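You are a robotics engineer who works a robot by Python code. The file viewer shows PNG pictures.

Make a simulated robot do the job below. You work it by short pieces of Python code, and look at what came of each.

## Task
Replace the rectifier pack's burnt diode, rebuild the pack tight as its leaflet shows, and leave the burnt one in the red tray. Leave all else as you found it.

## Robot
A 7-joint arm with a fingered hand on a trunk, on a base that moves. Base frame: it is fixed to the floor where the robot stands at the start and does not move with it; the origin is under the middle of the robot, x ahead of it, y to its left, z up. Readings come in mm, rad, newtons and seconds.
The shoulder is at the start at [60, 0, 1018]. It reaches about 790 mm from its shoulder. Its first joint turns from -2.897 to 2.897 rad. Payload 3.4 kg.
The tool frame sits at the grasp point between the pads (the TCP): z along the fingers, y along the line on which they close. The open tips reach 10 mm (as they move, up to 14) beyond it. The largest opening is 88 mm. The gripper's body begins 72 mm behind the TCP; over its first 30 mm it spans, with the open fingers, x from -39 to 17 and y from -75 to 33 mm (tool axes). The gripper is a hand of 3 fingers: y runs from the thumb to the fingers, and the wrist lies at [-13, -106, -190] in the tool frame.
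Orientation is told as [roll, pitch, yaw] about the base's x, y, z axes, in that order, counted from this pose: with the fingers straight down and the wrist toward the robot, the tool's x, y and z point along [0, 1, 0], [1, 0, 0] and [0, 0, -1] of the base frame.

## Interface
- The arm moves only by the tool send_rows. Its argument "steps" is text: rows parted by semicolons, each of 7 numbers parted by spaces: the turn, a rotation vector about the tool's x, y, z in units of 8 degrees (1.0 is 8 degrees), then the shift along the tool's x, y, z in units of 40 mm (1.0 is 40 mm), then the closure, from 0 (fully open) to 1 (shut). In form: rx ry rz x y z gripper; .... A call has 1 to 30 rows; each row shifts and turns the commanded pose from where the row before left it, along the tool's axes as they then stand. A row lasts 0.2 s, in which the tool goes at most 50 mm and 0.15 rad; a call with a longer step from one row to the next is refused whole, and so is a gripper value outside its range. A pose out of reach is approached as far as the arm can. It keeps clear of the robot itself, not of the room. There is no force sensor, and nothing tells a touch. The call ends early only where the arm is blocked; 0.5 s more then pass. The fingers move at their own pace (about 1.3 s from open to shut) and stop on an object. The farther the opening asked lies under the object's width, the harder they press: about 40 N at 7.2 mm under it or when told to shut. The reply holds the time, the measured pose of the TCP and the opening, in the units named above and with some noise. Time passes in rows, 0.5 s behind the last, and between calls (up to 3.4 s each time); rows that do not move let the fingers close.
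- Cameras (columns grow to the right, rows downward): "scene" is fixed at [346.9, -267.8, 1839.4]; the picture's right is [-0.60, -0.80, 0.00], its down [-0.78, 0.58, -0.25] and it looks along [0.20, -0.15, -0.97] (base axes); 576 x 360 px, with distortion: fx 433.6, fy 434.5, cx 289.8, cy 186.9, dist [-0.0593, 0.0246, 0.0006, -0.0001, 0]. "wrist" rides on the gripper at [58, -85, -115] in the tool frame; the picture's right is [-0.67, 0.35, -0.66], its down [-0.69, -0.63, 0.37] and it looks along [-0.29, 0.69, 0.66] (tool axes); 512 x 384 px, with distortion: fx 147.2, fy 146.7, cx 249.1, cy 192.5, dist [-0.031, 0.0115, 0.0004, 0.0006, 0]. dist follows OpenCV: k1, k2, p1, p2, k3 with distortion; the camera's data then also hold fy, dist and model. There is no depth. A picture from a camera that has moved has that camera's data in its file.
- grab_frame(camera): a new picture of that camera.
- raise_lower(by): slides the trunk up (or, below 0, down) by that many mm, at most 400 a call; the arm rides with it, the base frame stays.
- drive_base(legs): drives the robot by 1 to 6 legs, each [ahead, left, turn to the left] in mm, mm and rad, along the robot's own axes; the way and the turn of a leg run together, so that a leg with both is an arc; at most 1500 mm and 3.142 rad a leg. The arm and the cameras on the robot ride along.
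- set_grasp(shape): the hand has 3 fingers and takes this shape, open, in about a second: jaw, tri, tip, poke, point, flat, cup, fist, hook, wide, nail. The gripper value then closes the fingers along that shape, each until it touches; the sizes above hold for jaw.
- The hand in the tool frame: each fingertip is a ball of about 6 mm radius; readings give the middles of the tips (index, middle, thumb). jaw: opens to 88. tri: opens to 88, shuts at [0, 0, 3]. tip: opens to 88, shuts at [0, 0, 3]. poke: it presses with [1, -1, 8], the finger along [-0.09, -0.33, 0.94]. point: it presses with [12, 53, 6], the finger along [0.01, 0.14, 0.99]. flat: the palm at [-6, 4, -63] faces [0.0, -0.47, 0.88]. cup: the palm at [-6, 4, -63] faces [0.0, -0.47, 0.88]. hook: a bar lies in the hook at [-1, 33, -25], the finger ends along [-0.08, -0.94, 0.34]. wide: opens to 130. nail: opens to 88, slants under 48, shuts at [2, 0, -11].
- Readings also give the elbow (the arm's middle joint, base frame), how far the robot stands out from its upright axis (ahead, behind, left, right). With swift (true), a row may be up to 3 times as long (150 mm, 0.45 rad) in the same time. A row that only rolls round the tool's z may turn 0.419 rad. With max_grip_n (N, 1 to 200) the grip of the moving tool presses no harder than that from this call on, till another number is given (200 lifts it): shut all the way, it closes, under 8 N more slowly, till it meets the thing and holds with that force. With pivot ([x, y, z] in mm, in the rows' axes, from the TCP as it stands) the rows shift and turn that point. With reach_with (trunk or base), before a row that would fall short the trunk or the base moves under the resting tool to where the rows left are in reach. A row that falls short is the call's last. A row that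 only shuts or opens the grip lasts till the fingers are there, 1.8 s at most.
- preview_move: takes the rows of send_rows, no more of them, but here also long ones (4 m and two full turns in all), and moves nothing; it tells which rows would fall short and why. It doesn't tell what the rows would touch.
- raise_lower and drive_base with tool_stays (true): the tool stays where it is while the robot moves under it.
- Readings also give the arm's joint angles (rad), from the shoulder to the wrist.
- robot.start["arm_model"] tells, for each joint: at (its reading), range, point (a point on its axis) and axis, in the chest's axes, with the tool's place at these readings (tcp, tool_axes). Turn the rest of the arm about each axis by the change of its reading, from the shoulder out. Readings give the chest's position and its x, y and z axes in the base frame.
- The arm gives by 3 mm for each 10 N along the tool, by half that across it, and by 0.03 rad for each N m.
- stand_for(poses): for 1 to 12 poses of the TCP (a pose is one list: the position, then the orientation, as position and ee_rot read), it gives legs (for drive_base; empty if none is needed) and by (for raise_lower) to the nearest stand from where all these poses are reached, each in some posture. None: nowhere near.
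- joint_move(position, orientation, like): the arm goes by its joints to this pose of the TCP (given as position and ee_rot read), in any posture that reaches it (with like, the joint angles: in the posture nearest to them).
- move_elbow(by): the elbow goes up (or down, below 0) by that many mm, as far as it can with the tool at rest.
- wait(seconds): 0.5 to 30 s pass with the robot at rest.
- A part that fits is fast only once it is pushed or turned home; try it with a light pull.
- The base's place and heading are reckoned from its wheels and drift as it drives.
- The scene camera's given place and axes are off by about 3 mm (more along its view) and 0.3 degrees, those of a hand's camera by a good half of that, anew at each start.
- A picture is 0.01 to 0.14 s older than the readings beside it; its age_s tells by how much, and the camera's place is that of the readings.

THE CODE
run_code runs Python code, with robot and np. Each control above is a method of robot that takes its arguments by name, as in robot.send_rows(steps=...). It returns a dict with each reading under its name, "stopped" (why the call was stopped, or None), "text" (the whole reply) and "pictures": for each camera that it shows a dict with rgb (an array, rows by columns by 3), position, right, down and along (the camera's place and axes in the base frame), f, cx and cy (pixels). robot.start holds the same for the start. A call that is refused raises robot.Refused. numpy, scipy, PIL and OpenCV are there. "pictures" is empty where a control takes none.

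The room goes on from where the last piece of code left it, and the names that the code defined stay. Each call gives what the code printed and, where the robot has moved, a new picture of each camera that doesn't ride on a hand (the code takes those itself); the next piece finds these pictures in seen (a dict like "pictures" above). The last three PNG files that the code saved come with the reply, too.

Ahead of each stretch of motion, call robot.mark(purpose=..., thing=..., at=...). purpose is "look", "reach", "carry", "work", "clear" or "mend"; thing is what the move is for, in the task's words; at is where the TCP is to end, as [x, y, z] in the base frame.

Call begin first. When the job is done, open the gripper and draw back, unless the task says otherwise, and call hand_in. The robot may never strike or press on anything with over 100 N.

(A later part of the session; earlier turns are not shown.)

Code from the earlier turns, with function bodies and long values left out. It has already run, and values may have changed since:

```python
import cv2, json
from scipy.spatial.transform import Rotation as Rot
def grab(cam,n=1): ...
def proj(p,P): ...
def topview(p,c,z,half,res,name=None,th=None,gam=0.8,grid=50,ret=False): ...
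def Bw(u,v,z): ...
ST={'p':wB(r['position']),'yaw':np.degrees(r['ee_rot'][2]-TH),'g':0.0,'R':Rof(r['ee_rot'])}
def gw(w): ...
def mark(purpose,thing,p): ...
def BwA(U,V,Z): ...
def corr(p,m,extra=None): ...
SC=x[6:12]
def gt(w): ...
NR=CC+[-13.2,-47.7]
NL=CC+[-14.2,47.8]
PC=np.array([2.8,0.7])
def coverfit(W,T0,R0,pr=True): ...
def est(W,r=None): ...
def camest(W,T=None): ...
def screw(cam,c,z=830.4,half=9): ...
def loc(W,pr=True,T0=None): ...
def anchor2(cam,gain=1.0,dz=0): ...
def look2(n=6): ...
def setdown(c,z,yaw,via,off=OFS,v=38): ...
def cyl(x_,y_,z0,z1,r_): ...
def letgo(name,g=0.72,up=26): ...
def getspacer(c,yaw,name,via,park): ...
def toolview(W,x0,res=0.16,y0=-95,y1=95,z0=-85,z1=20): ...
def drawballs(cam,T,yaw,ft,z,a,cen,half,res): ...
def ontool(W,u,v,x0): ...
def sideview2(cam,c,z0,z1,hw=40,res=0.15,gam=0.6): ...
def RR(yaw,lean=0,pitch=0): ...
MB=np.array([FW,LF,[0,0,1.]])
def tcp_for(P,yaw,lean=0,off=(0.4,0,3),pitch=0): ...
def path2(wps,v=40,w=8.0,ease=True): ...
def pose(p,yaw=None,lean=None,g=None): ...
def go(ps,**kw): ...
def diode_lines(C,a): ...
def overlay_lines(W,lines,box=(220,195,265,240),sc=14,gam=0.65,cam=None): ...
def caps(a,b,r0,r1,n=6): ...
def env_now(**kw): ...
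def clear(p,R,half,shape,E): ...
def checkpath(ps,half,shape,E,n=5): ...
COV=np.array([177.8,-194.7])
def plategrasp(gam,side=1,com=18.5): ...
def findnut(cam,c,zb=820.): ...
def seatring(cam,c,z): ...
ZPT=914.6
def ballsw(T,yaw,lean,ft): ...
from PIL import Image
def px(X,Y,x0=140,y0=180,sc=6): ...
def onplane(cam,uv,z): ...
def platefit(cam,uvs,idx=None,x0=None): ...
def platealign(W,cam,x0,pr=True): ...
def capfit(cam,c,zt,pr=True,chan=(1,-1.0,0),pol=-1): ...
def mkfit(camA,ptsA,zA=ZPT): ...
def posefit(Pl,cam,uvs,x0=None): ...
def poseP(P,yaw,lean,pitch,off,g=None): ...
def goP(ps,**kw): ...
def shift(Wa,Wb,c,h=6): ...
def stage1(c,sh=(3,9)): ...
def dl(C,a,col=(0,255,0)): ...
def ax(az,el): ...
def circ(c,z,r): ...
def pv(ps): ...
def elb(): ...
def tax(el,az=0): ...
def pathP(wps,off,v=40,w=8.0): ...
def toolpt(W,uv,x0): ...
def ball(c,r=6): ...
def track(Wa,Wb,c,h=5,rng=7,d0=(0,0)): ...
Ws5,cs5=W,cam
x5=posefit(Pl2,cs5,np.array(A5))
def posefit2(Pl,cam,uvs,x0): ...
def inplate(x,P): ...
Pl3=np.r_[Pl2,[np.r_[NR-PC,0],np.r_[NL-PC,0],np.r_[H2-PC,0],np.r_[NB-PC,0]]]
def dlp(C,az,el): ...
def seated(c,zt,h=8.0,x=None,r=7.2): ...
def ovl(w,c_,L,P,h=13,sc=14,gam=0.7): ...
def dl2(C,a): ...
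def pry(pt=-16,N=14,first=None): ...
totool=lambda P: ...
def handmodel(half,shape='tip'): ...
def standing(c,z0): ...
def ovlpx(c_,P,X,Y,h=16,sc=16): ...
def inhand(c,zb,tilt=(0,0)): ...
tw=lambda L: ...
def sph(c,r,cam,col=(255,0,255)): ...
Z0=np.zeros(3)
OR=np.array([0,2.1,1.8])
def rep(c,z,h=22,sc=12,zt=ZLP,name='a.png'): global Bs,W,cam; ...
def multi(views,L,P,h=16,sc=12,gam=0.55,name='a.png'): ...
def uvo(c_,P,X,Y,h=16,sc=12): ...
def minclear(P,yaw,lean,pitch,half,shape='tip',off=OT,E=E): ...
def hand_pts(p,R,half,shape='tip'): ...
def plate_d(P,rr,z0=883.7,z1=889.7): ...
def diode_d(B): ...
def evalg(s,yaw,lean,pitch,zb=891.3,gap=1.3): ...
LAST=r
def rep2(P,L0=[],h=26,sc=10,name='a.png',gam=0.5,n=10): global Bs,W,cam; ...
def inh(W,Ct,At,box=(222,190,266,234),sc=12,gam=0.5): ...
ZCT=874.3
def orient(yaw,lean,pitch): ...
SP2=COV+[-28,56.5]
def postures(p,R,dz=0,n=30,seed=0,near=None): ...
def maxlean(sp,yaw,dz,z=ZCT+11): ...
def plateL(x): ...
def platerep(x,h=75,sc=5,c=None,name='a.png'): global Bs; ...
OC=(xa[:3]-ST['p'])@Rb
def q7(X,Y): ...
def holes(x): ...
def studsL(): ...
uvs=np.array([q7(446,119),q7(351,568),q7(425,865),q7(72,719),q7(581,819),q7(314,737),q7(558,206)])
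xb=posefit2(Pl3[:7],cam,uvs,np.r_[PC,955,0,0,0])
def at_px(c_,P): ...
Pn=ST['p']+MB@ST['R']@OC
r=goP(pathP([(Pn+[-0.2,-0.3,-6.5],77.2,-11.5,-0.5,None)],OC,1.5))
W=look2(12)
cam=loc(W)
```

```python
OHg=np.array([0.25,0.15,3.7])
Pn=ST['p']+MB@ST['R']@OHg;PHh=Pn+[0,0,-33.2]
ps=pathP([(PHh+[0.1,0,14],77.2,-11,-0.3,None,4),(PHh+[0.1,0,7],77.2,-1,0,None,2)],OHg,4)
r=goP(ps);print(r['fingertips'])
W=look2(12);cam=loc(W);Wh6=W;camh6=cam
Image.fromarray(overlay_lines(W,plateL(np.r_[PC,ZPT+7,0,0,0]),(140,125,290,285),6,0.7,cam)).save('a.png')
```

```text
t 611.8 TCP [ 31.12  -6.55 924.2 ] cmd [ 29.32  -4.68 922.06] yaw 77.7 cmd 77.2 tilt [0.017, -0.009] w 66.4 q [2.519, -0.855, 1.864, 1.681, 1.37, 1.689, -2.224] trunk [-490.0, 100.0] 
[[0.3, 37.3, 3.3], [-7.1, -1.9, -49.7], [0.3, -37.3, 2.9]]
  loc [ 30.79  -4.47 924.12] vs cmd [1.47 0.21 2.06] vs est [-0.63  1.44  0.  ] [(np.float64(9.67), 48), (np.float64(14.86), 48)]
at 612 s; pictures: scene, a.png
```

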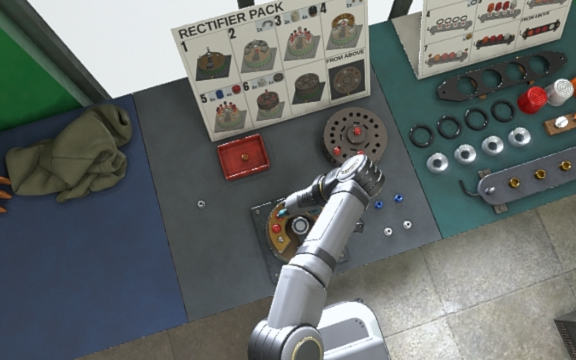

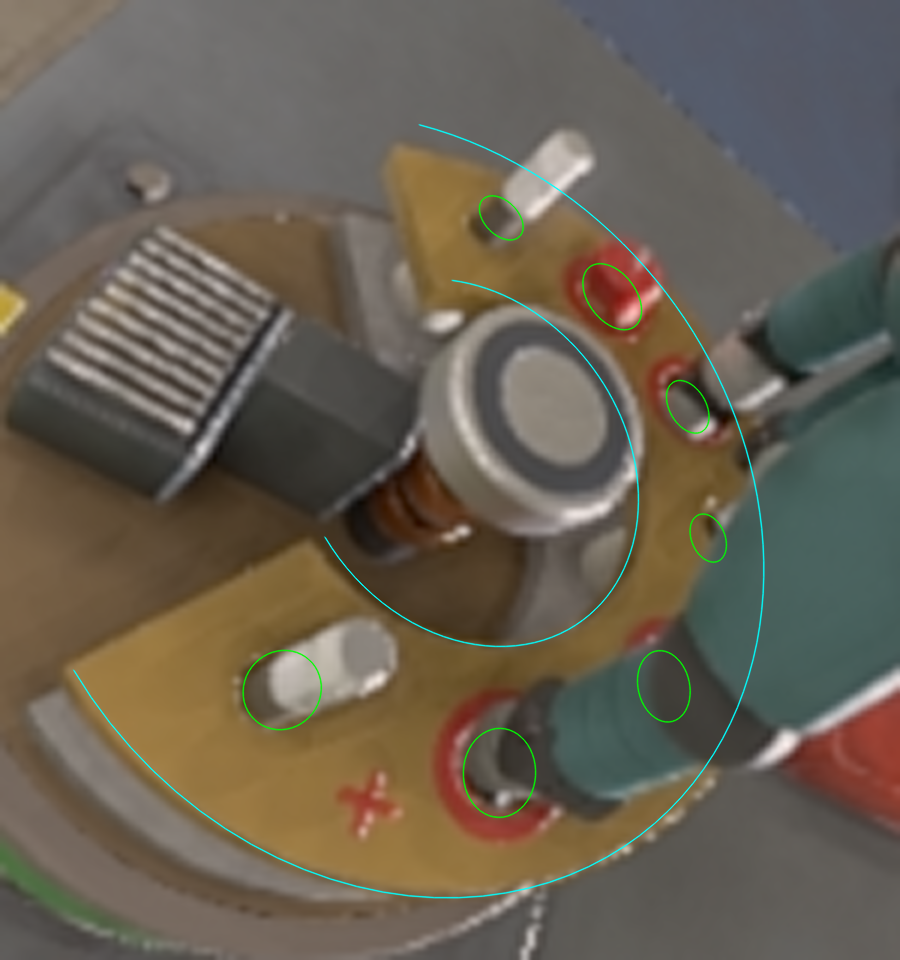

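```python
ps=pathP([(PHh+[0.2,0,3],77.2,5,0,None,1.5),(PHh+[0.3,0,-0.5],77.2,9,0,None,1.5)],OHg,2)
r=goP(ps);print(r['fingertips'])
W=look2(12);cam=loc(W);Wh7=W;camh7=cam
Bs=cam['true']+np.array(LAST['fingertips'])@(MB@ST['R']).T;print(Bs)
Image.fromarray(overlay_lines(W,plateL(np.r_[PC,ZPT,0,0,0]),(140,125,290,285),6,0.7,cam)).save('a.png')
```

```text
t 613.5 TCP [ 31.14  -5.69 916.3 ] cmd [ 28.89  -4.53 914.56] yaw 77.7 cmd 77.2 tilt [-0.153, 0.003] w 66.3 q [2.393, -0.798, 1.801, 1.854, 1.424, 1.539, -2.389] trunk [-490.0, 100.0] 
[[0.3, 37.3, 3.3], [-7.1, -1.9, -49.7], [0.3, -37.3, 2.9]]
  loc [ 30.18  -4.45 916.38] vs cmd [1.3  0.08 1.82] vs est [-0.74  0.32  0.  ] [(np.float64(9.75), 48), (np.float64(15.21), 48)]
[[ 38.66  31.87 913.08]
 [ 29.02  -6.13 966.58]
 [ 22.07 -40.86 913.47]]
at 614 s; pictures: scene, a.png
```

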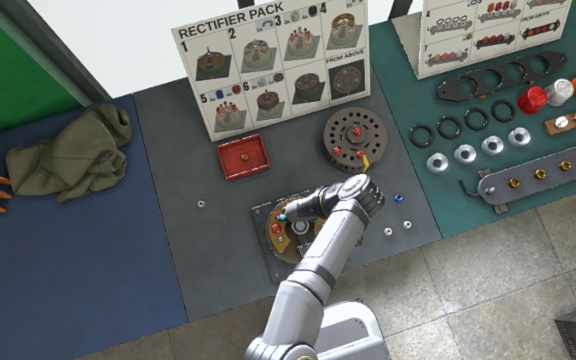

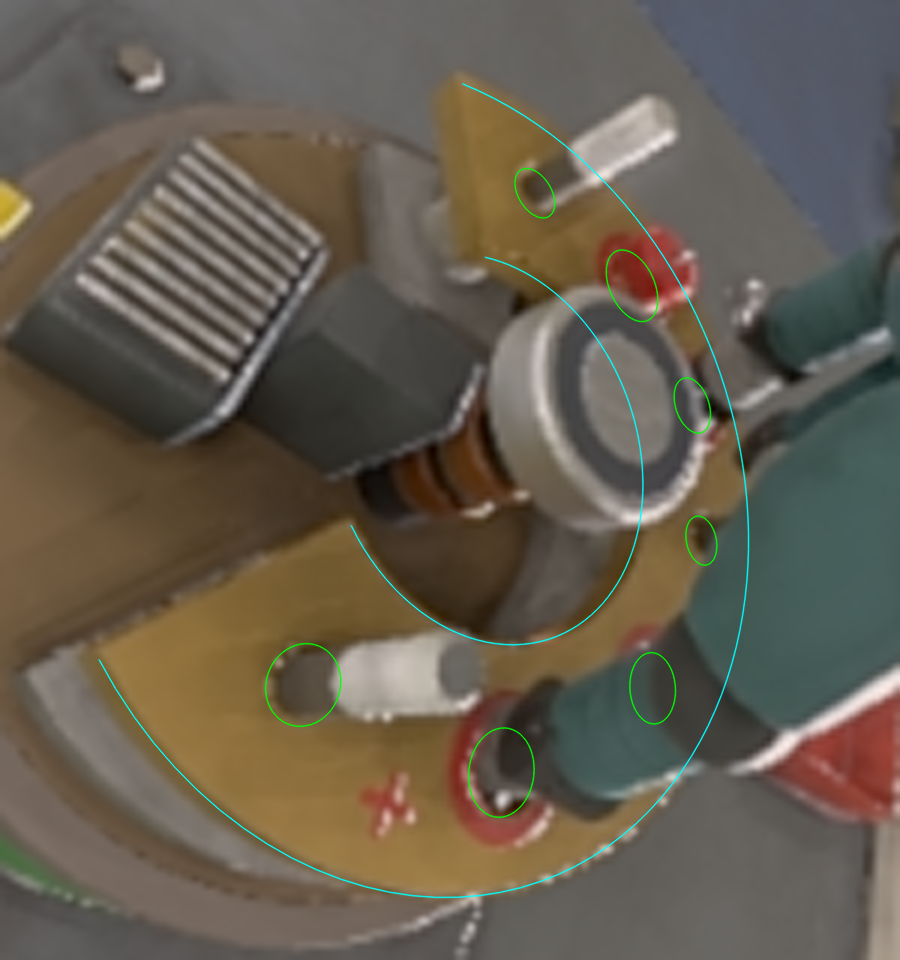

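```python
mark('clear','brass plate',np.r_[PC+[25,-20],965])
Pn=ST['p']+MB@ST['R']@OHg
r=goP([poseP(Pn+[0,0,1.0],77.2,9,0,OHg,0.2),poseP(Pn+[0,0,1.0],77.2,9,0,OHg,0.2)]);print(r['fingertips'])
OTH=np.array([0.5,-41.5,2.5])
Pt_=ST['p']+MB@ST['R']@OTH
ps=pathP([(Pt_+[0,-0.2,1.5],77.2,7,-9,0.2),(Pt_+[-0.1,-0.6,4],77.2,3,-18,0.2),(Pt_+[-0.3,-1.5,16],77.2,2,-18,0.2)],OTH,3)
t=pv(ps);assert t.startswith('every'),t
r=goP(ps);print(r['fingertips'])
W=look2(12);cam=loc(W);Wh8=W;camh8=cam
Image.fromarray(overlay_lines(W,plateL(np.r_[PC,ZPT,0,0,0]),(110,110,290,290),5,0.7,cam)).save('a.png')
```

```text
t 614.1 TCP [ 30.74  -6.04 916.8 ] cmd [ 28.89  -4.53 915.56] yaw 77.7 cmd 77.2 tilt [-0.153, 0.003] w 69.0 q [2.393, -0.796, 1.801, 1.855, 1.424, 1.541, -2.391] trunk [-490.0, 100.0] 
[[0.3, 39.3, 4.0], [-7.1, -1.9, -49.7], [0.0, -40.3, 3.2]]
t 616.3 TCP [ 30.15  -9.85 945.5 ] cmd [ 27.84  -8.74 944.22] yaw 78.3 cmd 77.2 tilt [-0.038, -0.314] w 70.8 q [2.7, -0.789, 1.988, 1.714, 1.497, 1.829, -2.351] trunk [-490.0, 100.0] 
[[0.4, 39.9, 3.7], [-7.2, -4.8, -44.0], [-0.2, -42.1, 2.8]]
  loc [ 30.01  -8.56 945.56] vs cmd [2.18 0.18 1.34] vs est [-0.25  1.47  0.  ] [(np.float64(9.74), 48), (np.float64(14.64), 46)]
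at 616 s; pictures: scene, a.png
```

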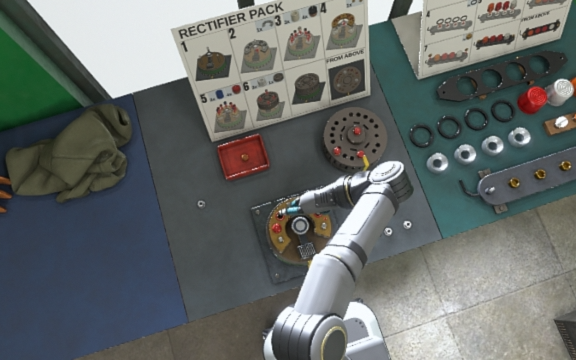

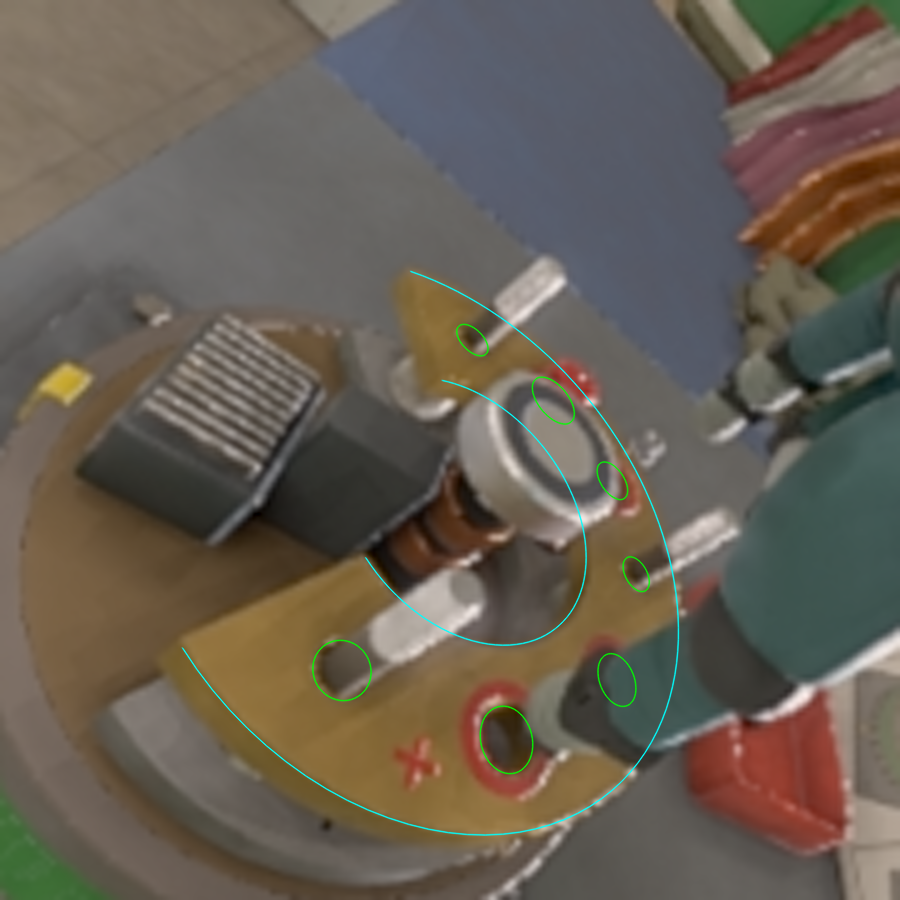

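```python
anchor2(cam)
mark('reach','red diode',np.r_[SP2,ZCT+15])
ps=pathP([(np.array([40,-14,962]),68,0,-10,0.15),(np.array([85,-35,972]),35,0,0,0.1)],Z0,20)
t=pv(ps);assert t.startswith('every'),t
r=goP(ps)
r=robot.set_grasp(shape='tri');ST['g']=0;LAST=r
W=look2(12);cam=loc(W);Wi0=W;cami0=cam;print(W['yawerr'],LAST['ee_rot'])
Image.fromarray(topview(cam,Bw(*PC,0),ZPT,80,0.2,grid=20)).save('a.png')
```

```text
t 618.1 TCP [ 85.2  -35.86 970.9 ] cmd [ 85. -35. 972.] yaw 35.4 cmd 35.0 tilt [0.006, -0.004] w 79.6 q [2.398, -0.813, 1.691, 1.707, 1.484, 1.361, -1.583] trunk [-490.0, 100.0] 
  loc [ 84.62 -34.26 971.14] vs cmd [-0.38  0.74 -0.86] vs est [-0.17  0.71  0.  ] [(np.float64(9.68), 48), (np.float64(14.95), 48)]
0.5178261433800344 [0.006, -0.004, 0.285]
at 619 s; pictures: scene, a.png
```

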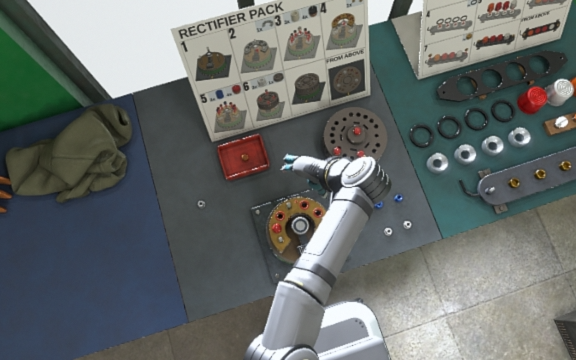

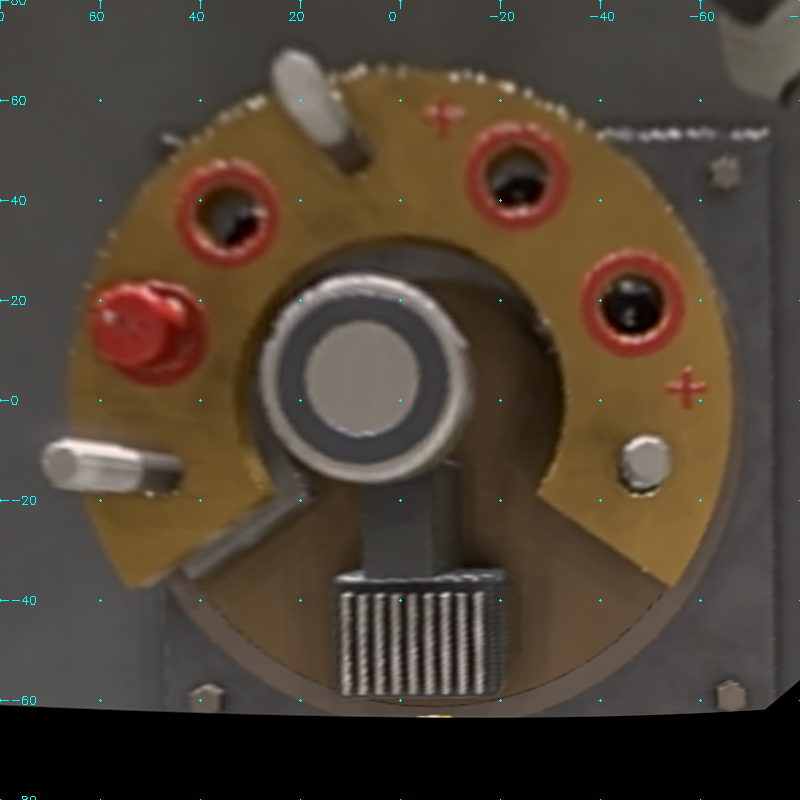

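```python
SEAT={}
for n,c in(('D2',(37.3,34.5)),('D3',(44.7,-23.5)),('D4',(19.3,-46.5))):
    f=seatring(cam,PC+c,ZPT);print(n,f[0]-PC,f[1:]);SEAT[n]=f[0]
DS={'2':np.r_[COV+[-27,55],ZCT],'3':np.r_[COV+[-52,7],ZCT],'1':np.r_[COV+[2,-2],888.8]}
S=grab('scene',8);Sc=corr(S,SC)
ims=[]
for k,P in DS.items():
    ims.append(np.vstack([ovl(W,cam,standing(P[:2],P[2]),P+[0,0,9],h=14,sc=14),ovl(S,Sc,standing(P[:2],P[2]),P+[0,0,9],h=14,sc=14)]))
Image.fromarray(np.hstack(ims)).save('a.png')
```

```text
D2 [37.2  34.53] (np.float64(10.731990197312541), np.float64(0.10232716131277009), 40)
D3 [ 44.91 -23.4 ] (np.float64(10.763821204740996), np.float64(0.09732359911444632), 40)
D4 [ 19.43 -46.53] (np.float64(10.63673563618821), np.float64(0.10054529169868864), 40)
at 619 s; pictures: a.png
```

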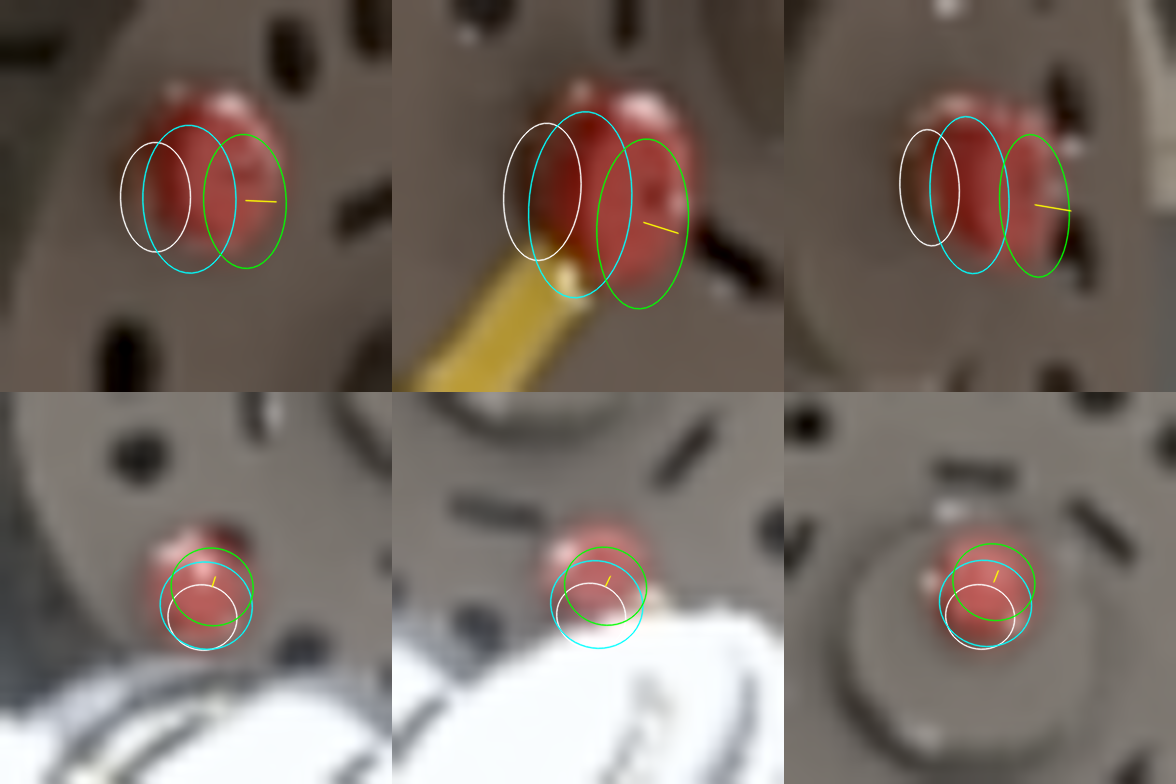

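```python
EP=env_now(nR=None,nB=None,nL=None,sR=None,sB=None,sL=None,d1=(PC+[13.5,48.3],7.7,914,924.5))
O0=np.array([1,0.3,0.])
for n in SEAT:
    out=[]
    for yaw in range(-30,91,10):
        m=min(minclear(np.r_[SEAT[n],924],yaw,0,0,h_,shape='tri',off=O0,E=EP)[0] for h_ in(12,17))
        out.append((yaw,round(float(m),1)))
    print(n,out)
def redfit(W,cam,P,rad=16):
    P=np.array(P,float);a=W['rgb'];red=np.clip(((a[...,0]-a[...,1])/(a.sum(-1)+20)-0.12)/0.08,0,1)
    for it in range(4):
        pts=np.vstack([circ(P[:2],P[2]+8,7.3),circ(P[:2],P[2]+15.3,7.0)]);uv=proj(cam,BwA(*pts.T)).astype(np.float32)
        M=cv2.moments(cv2.convexHull(uv));c0=np.array([M['m10'],M['m01']])/M['m00']
        ys,xs=np.mgrid[:a.shape[0],:a.shape[1]];m=red*(np.hypot(xs-c0[0],ys-c0[1])<rad)
        c1=np.array([(m*xs).sum(),(m*ys).sum()])/m.sum()
        P[:2]+=onplane(cam,c1,P[2]+11.6)[:2]-onplane(cam,c0,P[2]+11.6)[:2]
    return P,m.sum()/M['m00']
for k in DS:
    P,fr=redfit(W,cam,DS[k],12);print(k,P[:2]-COV,fr);DS[k]=P
```

```text
D2 [(-30, -5.6), (-20, -3.8), (-10, -1.7), (0, 1.3), (10, 4.6), (20, 2.9), (30, 0.5), (40, -0.6), (50, -0.2), (60, 1.6), (70, 4.5), (80, 4.0), (90, -0.2)]
D3 [(-30, -0.7), (-20, -0.3), (-10, 1.6), (0, 4.5), (10, 8.3), (20, 12.0), (30, 8.2), (40, 4.2), (50, 0.0), (60, -3.0), (70, -3.2), (80, -0.4), (90, -3.5)]
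D4 [(-30, 5.9), (-20, 1.3), (-10, -2.8), (0, -5.3), (10, -4.6), (20, -1.1), (30, 3.3), (40, 7.9), (50, 12.2), (60, 8.8), (70, 5.4), (80, 2.9), (90, 1.5)]
2 [-27.68  58.58] 1.4086496
3 [-51.28   9.15] 1.4451401
1 [0.2  1.34] 1.4708506
at 619 s; pictures: none, as the robot has not moved
```

```python
anchor2(cam);ST.update(yaw=35.4,R=RR(35.4))
def hoverD(k,yaw,via=[],h=15):
    global W,cam
    P=DS[k];mark('reach','red diode',P+[0,0,15])
    ps=pathP(via+[(P+[-2,4,15+h+16],yaw,0,0,0.7),(P+[0,0,15+h],yaw,0,0,0.72,12)],O0,26)
    t=pv(ps);assert t.startswith('every'),t
    r=goP(ps,max_grip_n=7)
    W=look2(10);cam=camest(W);cam['true']=W['est'];print(W['est']-W['cmd'],r['fingertips'])
    P,fr=redfit(W,cam,P,13);print('fit',P[:2]-COV,'moved',P-DS[k],fr)
    Image.fromarray(np.hstack([ovl(W,cam,[],P+[0,0,12],h=24,sc=10),ovl(W,cam,standing(P[:2],P[2]),P+[0,0,12],h=24,sc=10)])).save('a.png')
    return P
Pd=hoverD('2',18)
```

```text
t 621.2 TCP [ 151.18 -137.78  904.1 ] cmd [ 150.14 -137.17  904.3 ] yaw 18.1 cmd 18.0 tilt [0.006, 0.0] w 24.5 q [2.805, -1.073, 1.874, 1.408, 1.672, 1.239, -1.422] trunk [-490.0, 100.0] 
[ 0.51 -0.49  0.32] [[6.0, 18.0, 4.0], [-6.8, 18.4, 3.5], [0.8, -18.0, 2.1]]
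fit [-27.07  59.07] moved [0.61 0.49 0.  ] 1.1280775
at 621 s; pictures: scene, a.png
```

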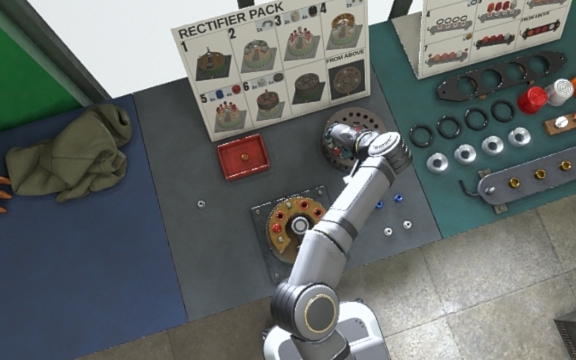

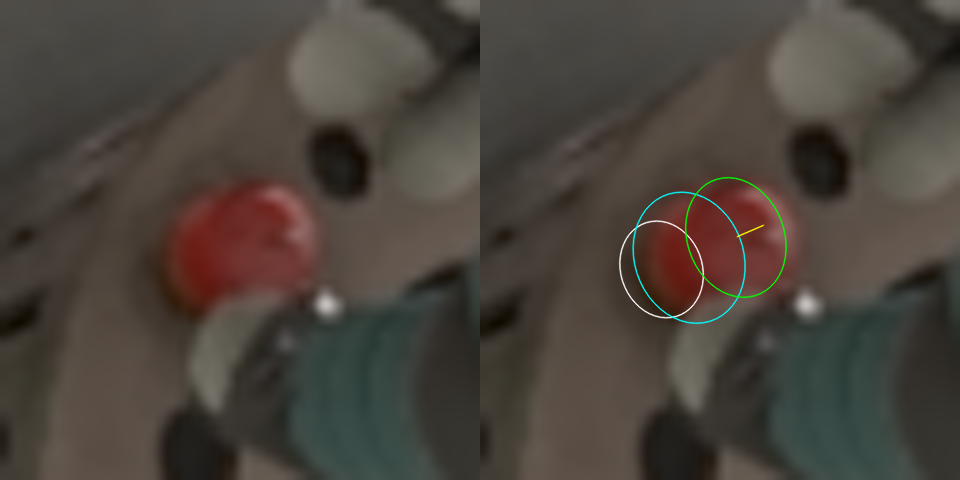

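```python
def pickD(P,yaw):
    ST['p']=W['est'].copy()
    ps=pathP([(P+[0,0,15],yaw,0,0,0.74)],O0,5)
    r=goP(ps+[poseP(P+[0,0,15],yaw,0,0,O0,gt(5))],max_grip_n=7);print(r['fingertips'],r['width'])
    w=look2(8);print('pick est',w['est']-w['cmd'],'TCP over base',w['est'][2]-P[2]);return w
def carryD(P,yaw0,seat,yaw1,via,h=6):
    global W,cam
    c=SEAT[seat];mark('carry','red diode',np.r_[c,925])
    Pn=ST['p']+MB@ST['R']@O0
    ps=pathP([(Pn+[0,0,14],yaw0,0,0,None,10)]+via+[(np.r_[c,ZPT+17+h],yaw1,0,0,None,10)],O0,22)
    t=pv(ps);assert t.startswith('every'),t
    checkpath(ps[2:],12,'tri',EP)
    r=goP(ps);print(r['fingertips'],r['width'])
    W=look2(12);cam=loc(W)
Wj0=pickD(Pd+[0.8,-0.3,0],18)
carryD(Pd,18,'D4',48,[(np.array([110,-112,940]),28,0,0,None),(np.r_[SEAT['D4']+[14,-14],952],44,0,0,None)])
def inhandrep(c,zb=17,off=(0.6,-0.5),tilt=(0,0),name='a.png'):
    Rb=MB@ST['R'];L=[(P@Rb.T+cam['true'],col) for P,col in inhand(off,zb,tilt)]+[(circ(c,ZPT,10.7),(255,0,255)),(circ(c,ZPT,6),(255,0,255))]
    print('foot - seat',cam['true']+Rb@np.r_[off,zb]-np.r_[c,ZPT])
    Image.fromarray(np.hstack([ovl(W,cam,[],np.r_[c,ZPT+12],h=24,sc=12,gam=0.6),ovl(W,cam,L,np.r_[c,ZPT+12],h=24,sc=12,gam=0.6)])).save(name)
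inhandrep(SEAT['D4']);Wj1=W;camj1=cam
```

```text
t 623.9 TCP [ 151.62 -137.52  888.4 ] cmd [ 151.55 -136.97  889.3 ] yaw 18.2 cmd 18.0 tilt [0.006, -0.001] w 8.3 q [2.812, -1.094, 1.899, 1.417, 1.696, 1.218, -1.447] trunk [-490.0, 100.0] 
[[7.7, 8.9, 3.9], [-7.0, 10.7, 3.6], [0.1, -11.1, 1.3]] 8.3
pick est [-0.25 -0.44 -0.35] TCP over base 14.651097840066086
  clearance [(('thumb', 'studR'), 13.9, 9), (('index', 'bearing'), 15.5, 9), (('index', 'shaft'), 26.4, 9), (('thenar', 'studR'), 26.7, 9), (('index', 'studR'), 28.6, 9)]
t 626.8 TCP [ 22.17 -47.32 937.6 ] cmd [ 22.77 -46.73 937.6 ] yaw 47.8 cmd 48.0 tilt [0.003, 0.005] w 9.1 q [2.375, -0.771, 1.669, 1.918, 1.442, 1.463, -1.946] trunk [-490.0, 100.0] 
[[7.7, 8.9, 3.9], [-7.2, 9.1, 3.0], [0.1, -11.1, 1.3]] 9.1
  loc [ 22.17 -46.12 938.28] vs cmd [-0.6   0.6   0.68] vs est [-0.48  1.14  0.  ] [(np.float64(9.66), 48), (np.float64(14.59), 47)]
foot - seat [-0.83 -0.26  6.68]
at 627 s; pictures: scene, a.png
```

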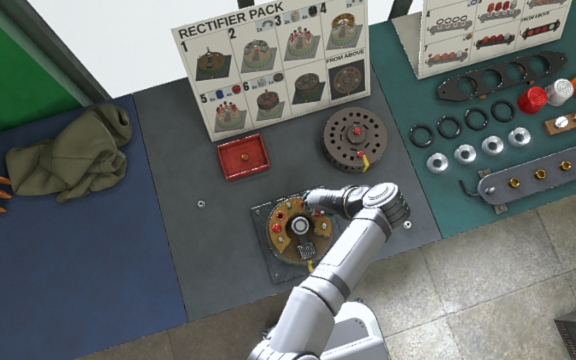

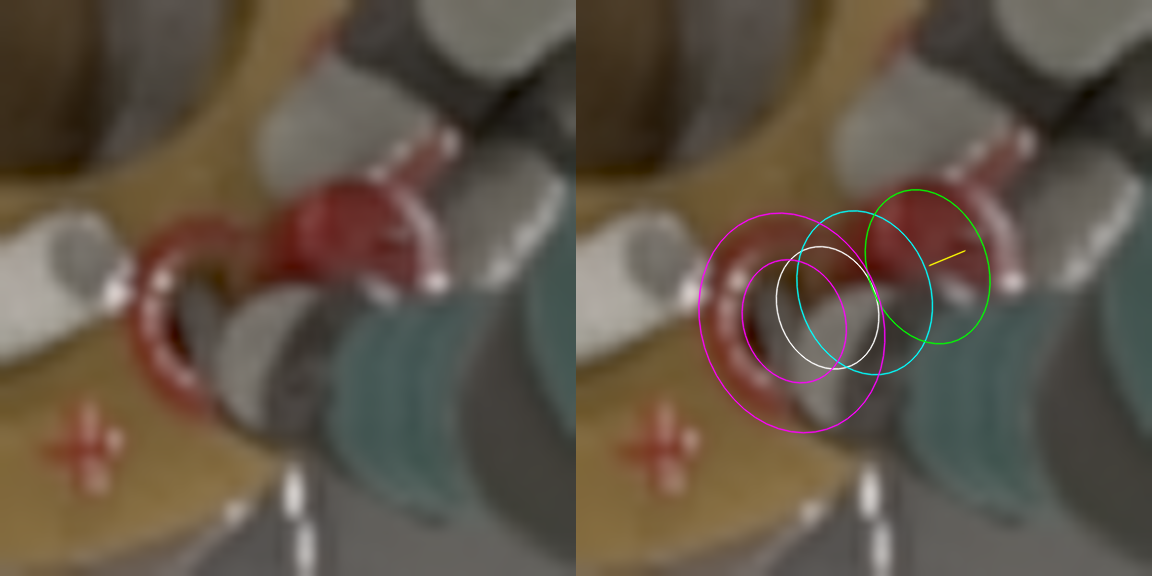

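```python
inhandrep(SEAT['D4'],zb=14.7,off=(0.4,0.4))
```

```text
foot - seat [-0.08  0.27  8.98]
at 627 s; pictures: a.png
```

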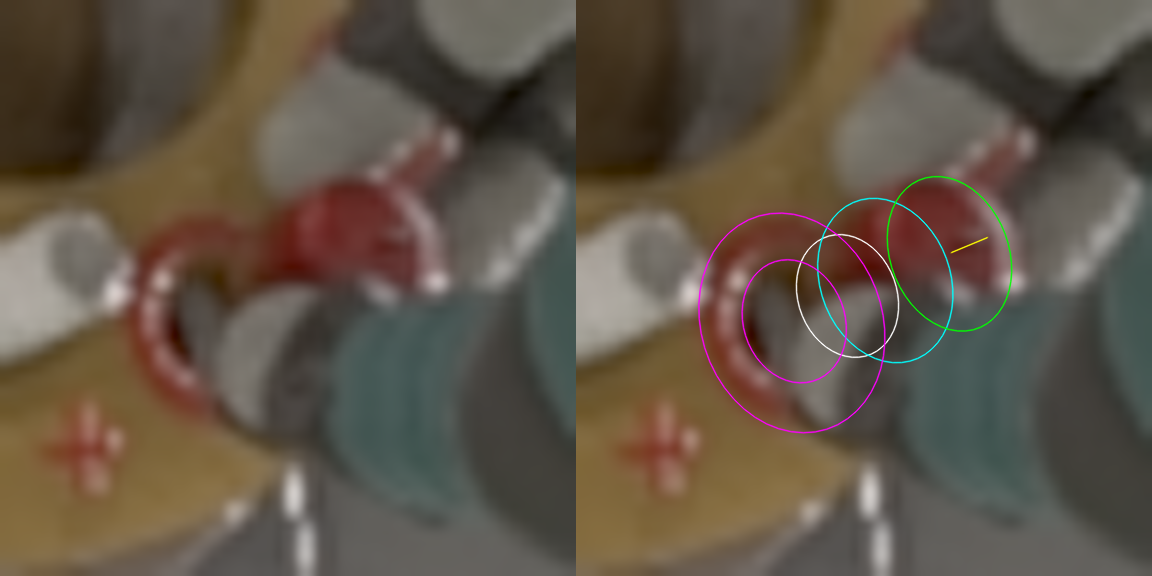

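```python
anchor2(cam)
OD=np.array([0.4,0.4,14.7]);c=SEAT['D4']
mark('work','red diode',np.r_[c,922])
r=goP(pathP([(np.r_[c,ZPT+2],48,0,0,None,3.5),(np.r_[c,ZPT-3.5],48,0,0,None,1.8)],OD,3.5));print(r['fingertips'],r['width'])
r=goP(pathP([(np.r_[c+[0.3,-0.5],ZPT-11],48,0,0,None)],OD,2),max_grip_n=20);print(r['fingertips'],r['width'])
def rep3(c,name='a.png',h=30):
    global W,cam,Bs
    W=look2(10);cam=loc(W)
    Bs=cam['true']+np.array(LAST['fingertips'])@(MB@ST['R']).T;print(Bs-np.r_[c,ZPT])
    L=seated(c,ZPT,9.5)+plateL(np.r_[PC,ZPT,0,0,0])[-2:]
    Image.fromarray(np.hstack([ovl(W,cam,[],np.r_[c,ZPT+6],h=h,sc=10,gam=0.6),ovl(W,cam,L,np.r_[c,ZPT+6],h=h,sc=10,gam=0.6)])).save(name)
    Image.fromarray(overlay_lines(W,plateL(np.r_[PC,ZPT,0,0,0])[-2:],(110,110,290,290),5,0.7,cam)).save('b.png')
rep3(c)
```

```text
t 628.4 TCP [ 22.53 -48.36 927.1 ] cmd [ 22.26 -46.4  925.8 ] yaw 47.8 cmd 48.0 tilt [0.003, 0.003] w 9.1 q [2.393, -0.784, 1.7, 1.932, 1.463, 1.447, -1.97] trunk [-490.0, 100.0] 
[[7.7, 8.9, 3.9], [-7.2, 9.1, 3.0], [0.1, -11.1, 1.3]] 9.1
t 630.0 TCP [ 21.9  -48.37 923.9 ] cmd [ 22.56 -46.9  918.3 ] yaw 47.8 cmd 48.0 tilt [0.008, -0.007] w 8.2 q [2.405, -0.784, 1.71, 1.93, 1.468, 1.45, -1.976] trunk [-490.0, 100.0] 
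[[7.5, 9.2, 3.1], [-7.9, 7.8, 2.8], [0.1, -9.9, 2.0]] 8.2
  loc [ 22.28 -46.54 925.  ] vs cmd [-0.28  0.36  6.7 ] vs est [-0.09  1.31  0.  ] [(np.float64(9.69), 48), (np.float64(14.5), 48)]
[[ 0.63 11.15  7.3 ]
 [11.14 -0.2   7.6 ]
 [-6.65 -8.    8.4 ]]
at 630 s; pictures: scene, a.png, b.png
```

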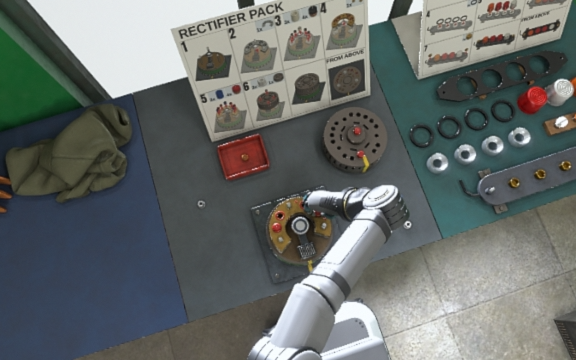

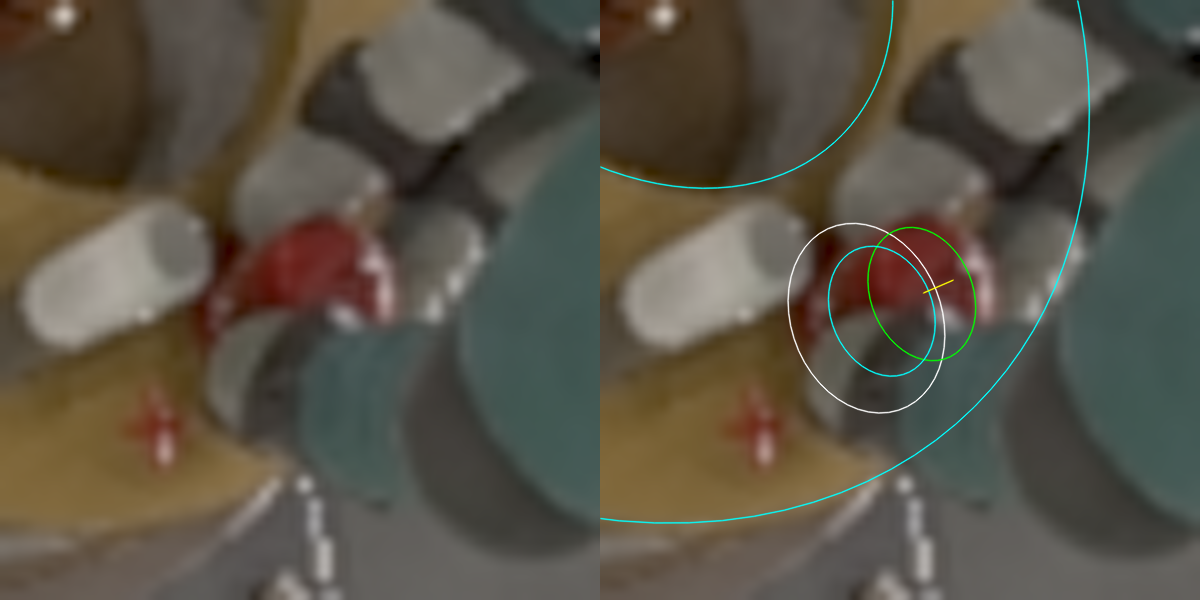

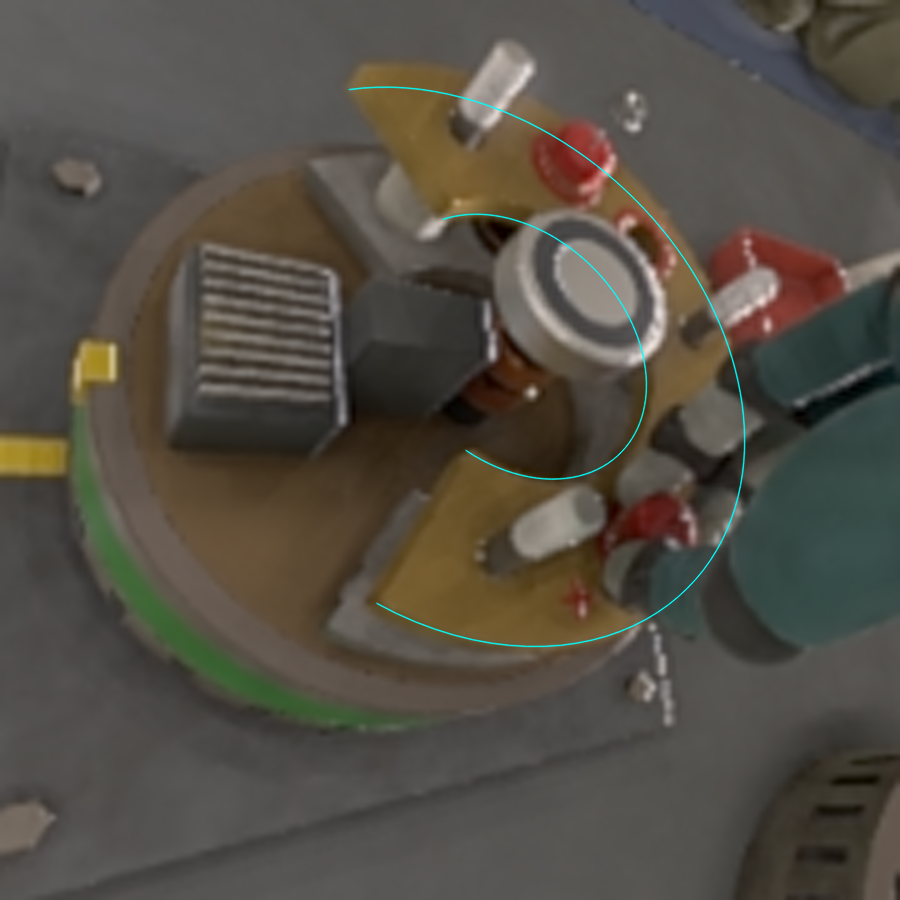

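```python
Wj2=W;camj2=cam
Pn=ST['p']+MB@ST['R']@OD
r=goP(pathP([(Pn+[0,0,-3],48,-4.5,0,None)],OD,1.2),max_grip_n=24);print(r['fingertips'],r['width'])
rep3(c)
```

```text
t 631.1 TCP [ 22.48 -49.43 924.8 ] cmd [ 23.41 -47.67 915.22] yaw 48.0 cmd 48.0 tilt [0.08, -0.008] w 8.2 q [2.487, -0.801, 1.766, 1.866, 1.456, 1.511, -1.929] trunk [-490.0, 100.0] 
[[7.5, 9.2, 3.1], [-6.6, 7.1, 1.7], [0.1, -9.9, 2.0]] 8.2
  loc [ 22.55 -48.16 925.15] vs cmd [-0.87 -0.49  9.92] vs est [-0.    0.98  0.  ] [(np.float64(9.75), 48), (np.float64(14.73), 47)]
[[ 0.74  9.68  8.05]
 [ 9.86 -1.36  8.33]
 [-6.49 -9.51  8.56]]
at 631 s; pictures: scene, a.png, b.png
```

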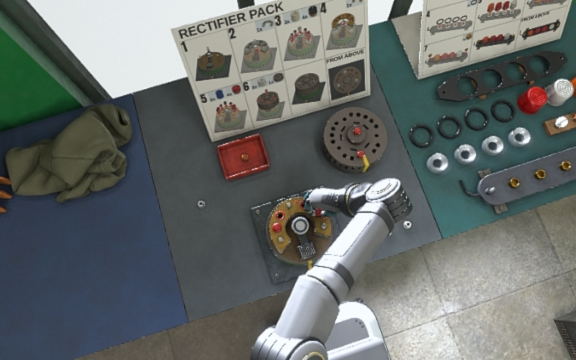

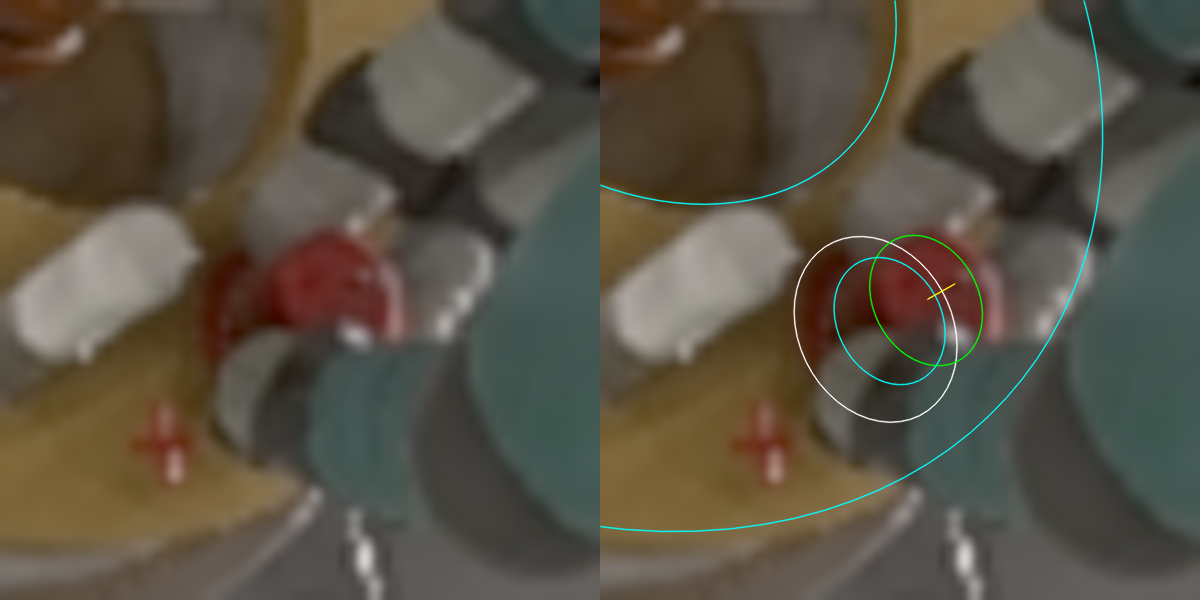

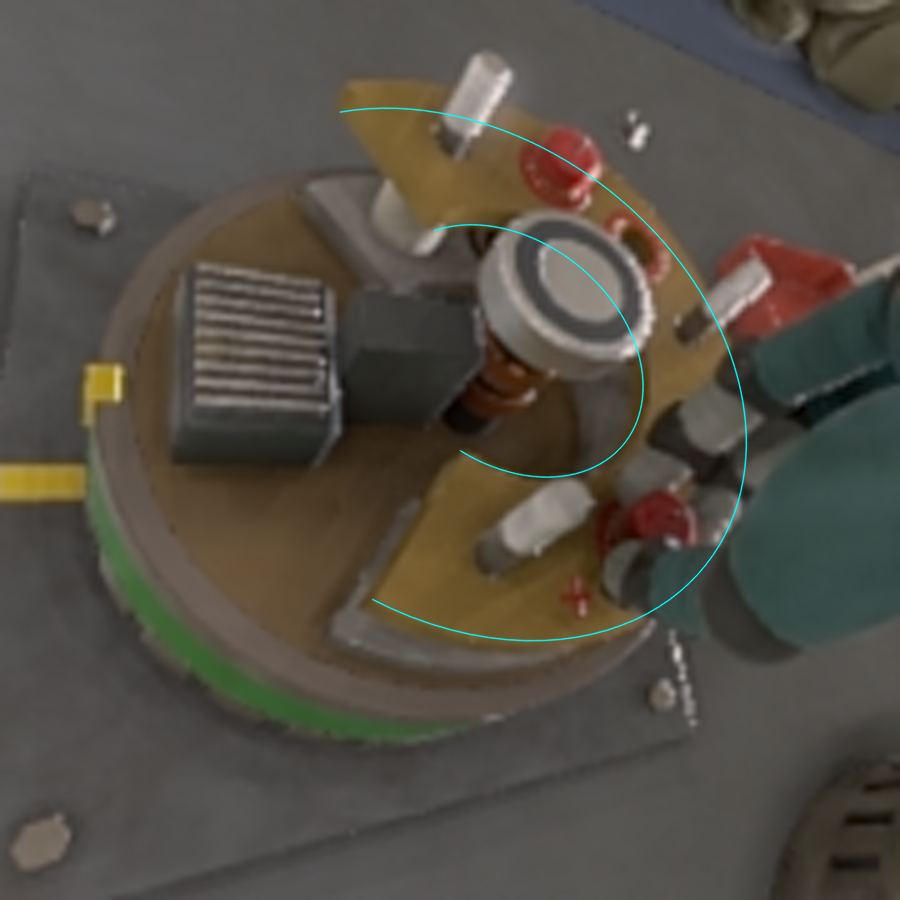

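```python
Wj3=W;camj3=cam
W=look2(24)
def q5(X,Y): return [X/5+109.5,Y/5+109.5]
Pm=np.array([Pl3[0],Pl3[1],Pl3[2],Pl3[3],np.r_[SEAT['D2']-PC,0]])
uvs=np.array([q5(348,80),q5(457,451),q5(576,596),q5(370,600),q5(641,250)])
xt=posefit2(Pm,cam,uvs,np.r_[PC,ZPT,0,0,0])
Rt_=Rot.from_rotvec(xt[3:]).as_matrix();print('D4',xt[:3]+Rt_@np.r_[c-PC,0]-np.r_[c,ZPT],'normal',Rt_[:,2])
Rb=MB@ST['R']
L0=[(P@Rb.T+cam['true'],col) for P,col in inhand((0.4,0.4),14.7)]
L1=[(P@Rt_.T+xt[:3],col) for P,col in seated(c-PC,0,9.5)]
P_=np.r_[c,ZPT+6]
Image.fromarray(np.hstack([ovl(W,cam,L,P_,h=16,sc=16,gam=0.5) for L in([],L0,L1)])).save('a.png')
Image.fromarray(overlay_lines(W,plateL(xt),(110,110,290,290),5,0.7,cam)).save('b.png')
```

```text
plate [  1.4   -1.01 919.13] rot [ 4.05  2.98 -0.72] res 0.37
D4 [-2.1  -1.8   0.24] normal [ 0.05 -0.07  1.  ]
at 631 s; pictures: a.png, b.png
```

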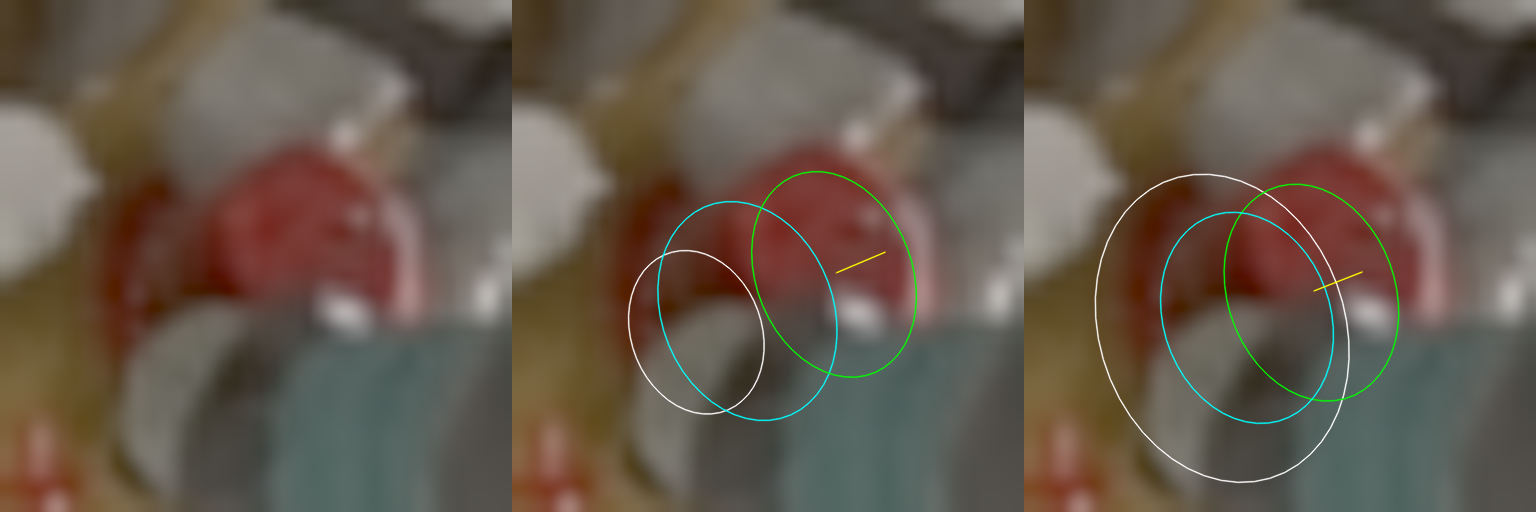

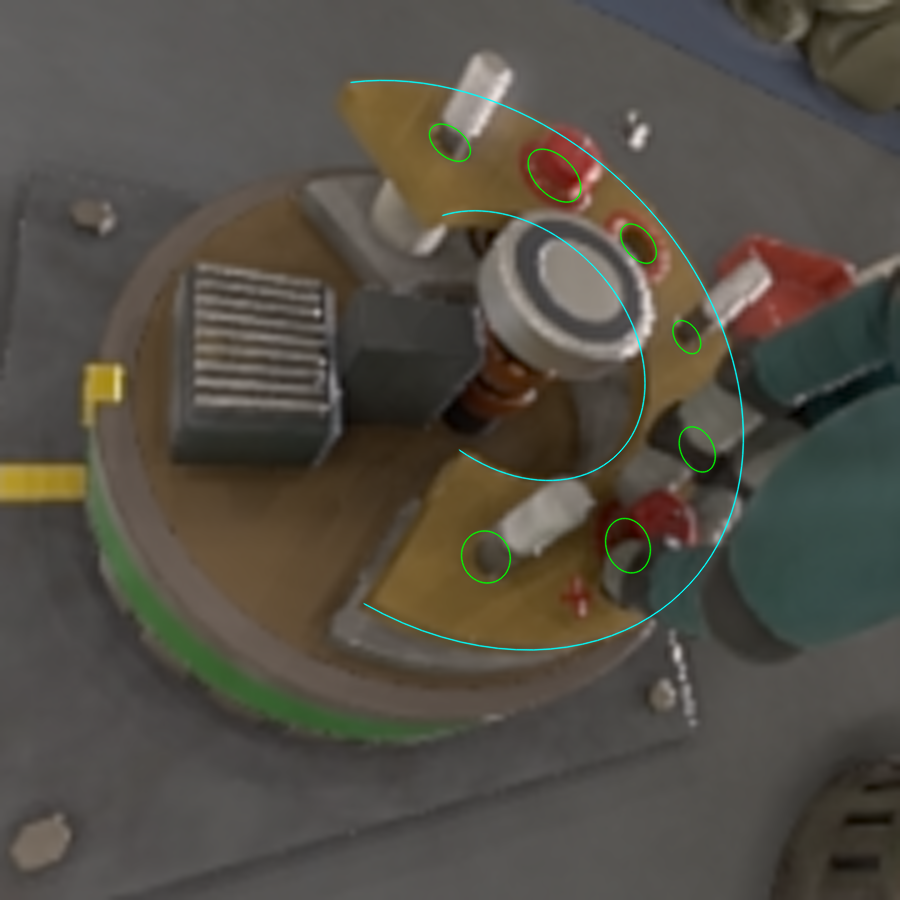

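```python
def nest(c,yaw,lean,out,zc=ZPT+9.5,F=8.5,rise=9.5):
    Pn=ST['p']+MB@ST['R']@OR
    ps=pathP([(Pn+[0,0,rise],yaw,ST['lean'],0,None)],OR,5)
    ps+=[poseP(Pn+[0,0,rise],yaw,ST['lean'],0,OR,0.78)]
    r=goP(ps,max_grip_n=25)
    top=np.r_[c+out*0.3,zc+14]
    ps=pathP([(top,yaw,lean+2,0,0.80)],OR,6)+[poseP(top,yaw,lean+2,0,OR,0.95)]
    r=goP(ps);print(r['fingertips'],r['width'])
    ps=pathP([(np.r_[c+out*0.3,zc+7],yaw,lean+1,0,0.95,3),(np.r_[c+out,zc+5.4-F],yaw,lean,0,0.96,1.8)],OR,3)
    r=goP(ps,max_grip_n=30);print(r['fingertips'],r['width'])
ST['p'][:2]+=[-0.6,0.0]
nest(c,48,-9,np.array([0.3,-1.0]))
rep3(c)
```

```text
t 633.0 TCP [ 25.02 -50.35 925.4 ] cmd [ 22.81 -47.67 924.72] yaw 47.8 cmd 48.0 tilt [0.081, -0.001] w 18.4 q [2.482, -0.798, 1.759, 1.862, 1.445, 1.51, -1.92] trunk [-490.0, 100.0] 
t 635.5 TCP [ 22.65 -50.22 940.  ] cmd [ 21.08 -47.84 939.89] yaw 47.9 cmd 48.0 tilt [0.123, -0.002] w 2.3 q [2.505, -0.784, 1.756, 1.82, 1.412, 1.56, -1.868] trunk [-490.0, 100.0] 
[[6.9, 7.4, 2.6], [-7.7, 6.3, 2.4], [-0.1, -7.7, 1.6]] 2.3
t 637.9 TCP [ 26.61 -50.65 932.8 ] cmd [ 21.33 -48.58 922.78] yaw 47.8 cmd 48.0 tilt [0.148, -0.015] w 6.1 q [2.557, -0.805, 1.803, 1.796, 1.435, 1.576, -1.868] trunk [-490.0, 100.0] 
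[[7.2, 9.6, 2.8], [-7.0, 8.1, 1.9], [-0.5, -5.0, 1.4]] 6.1
  loc [ 25.17 -51.01 933.14] vs cmd [ 3.84 -2.42 10.36] vs est [-1.11 -0.81  0.  ] [(np.float64(9.84), 48), (np.float64(14.83), 48)]
[[ 3.76  7.01 16.9 ]
 [13.28 -3.58 15.57]
 [-0.2  -9.07 17.08]]
at 638 s; pictures: scene, a.png, b.png
```

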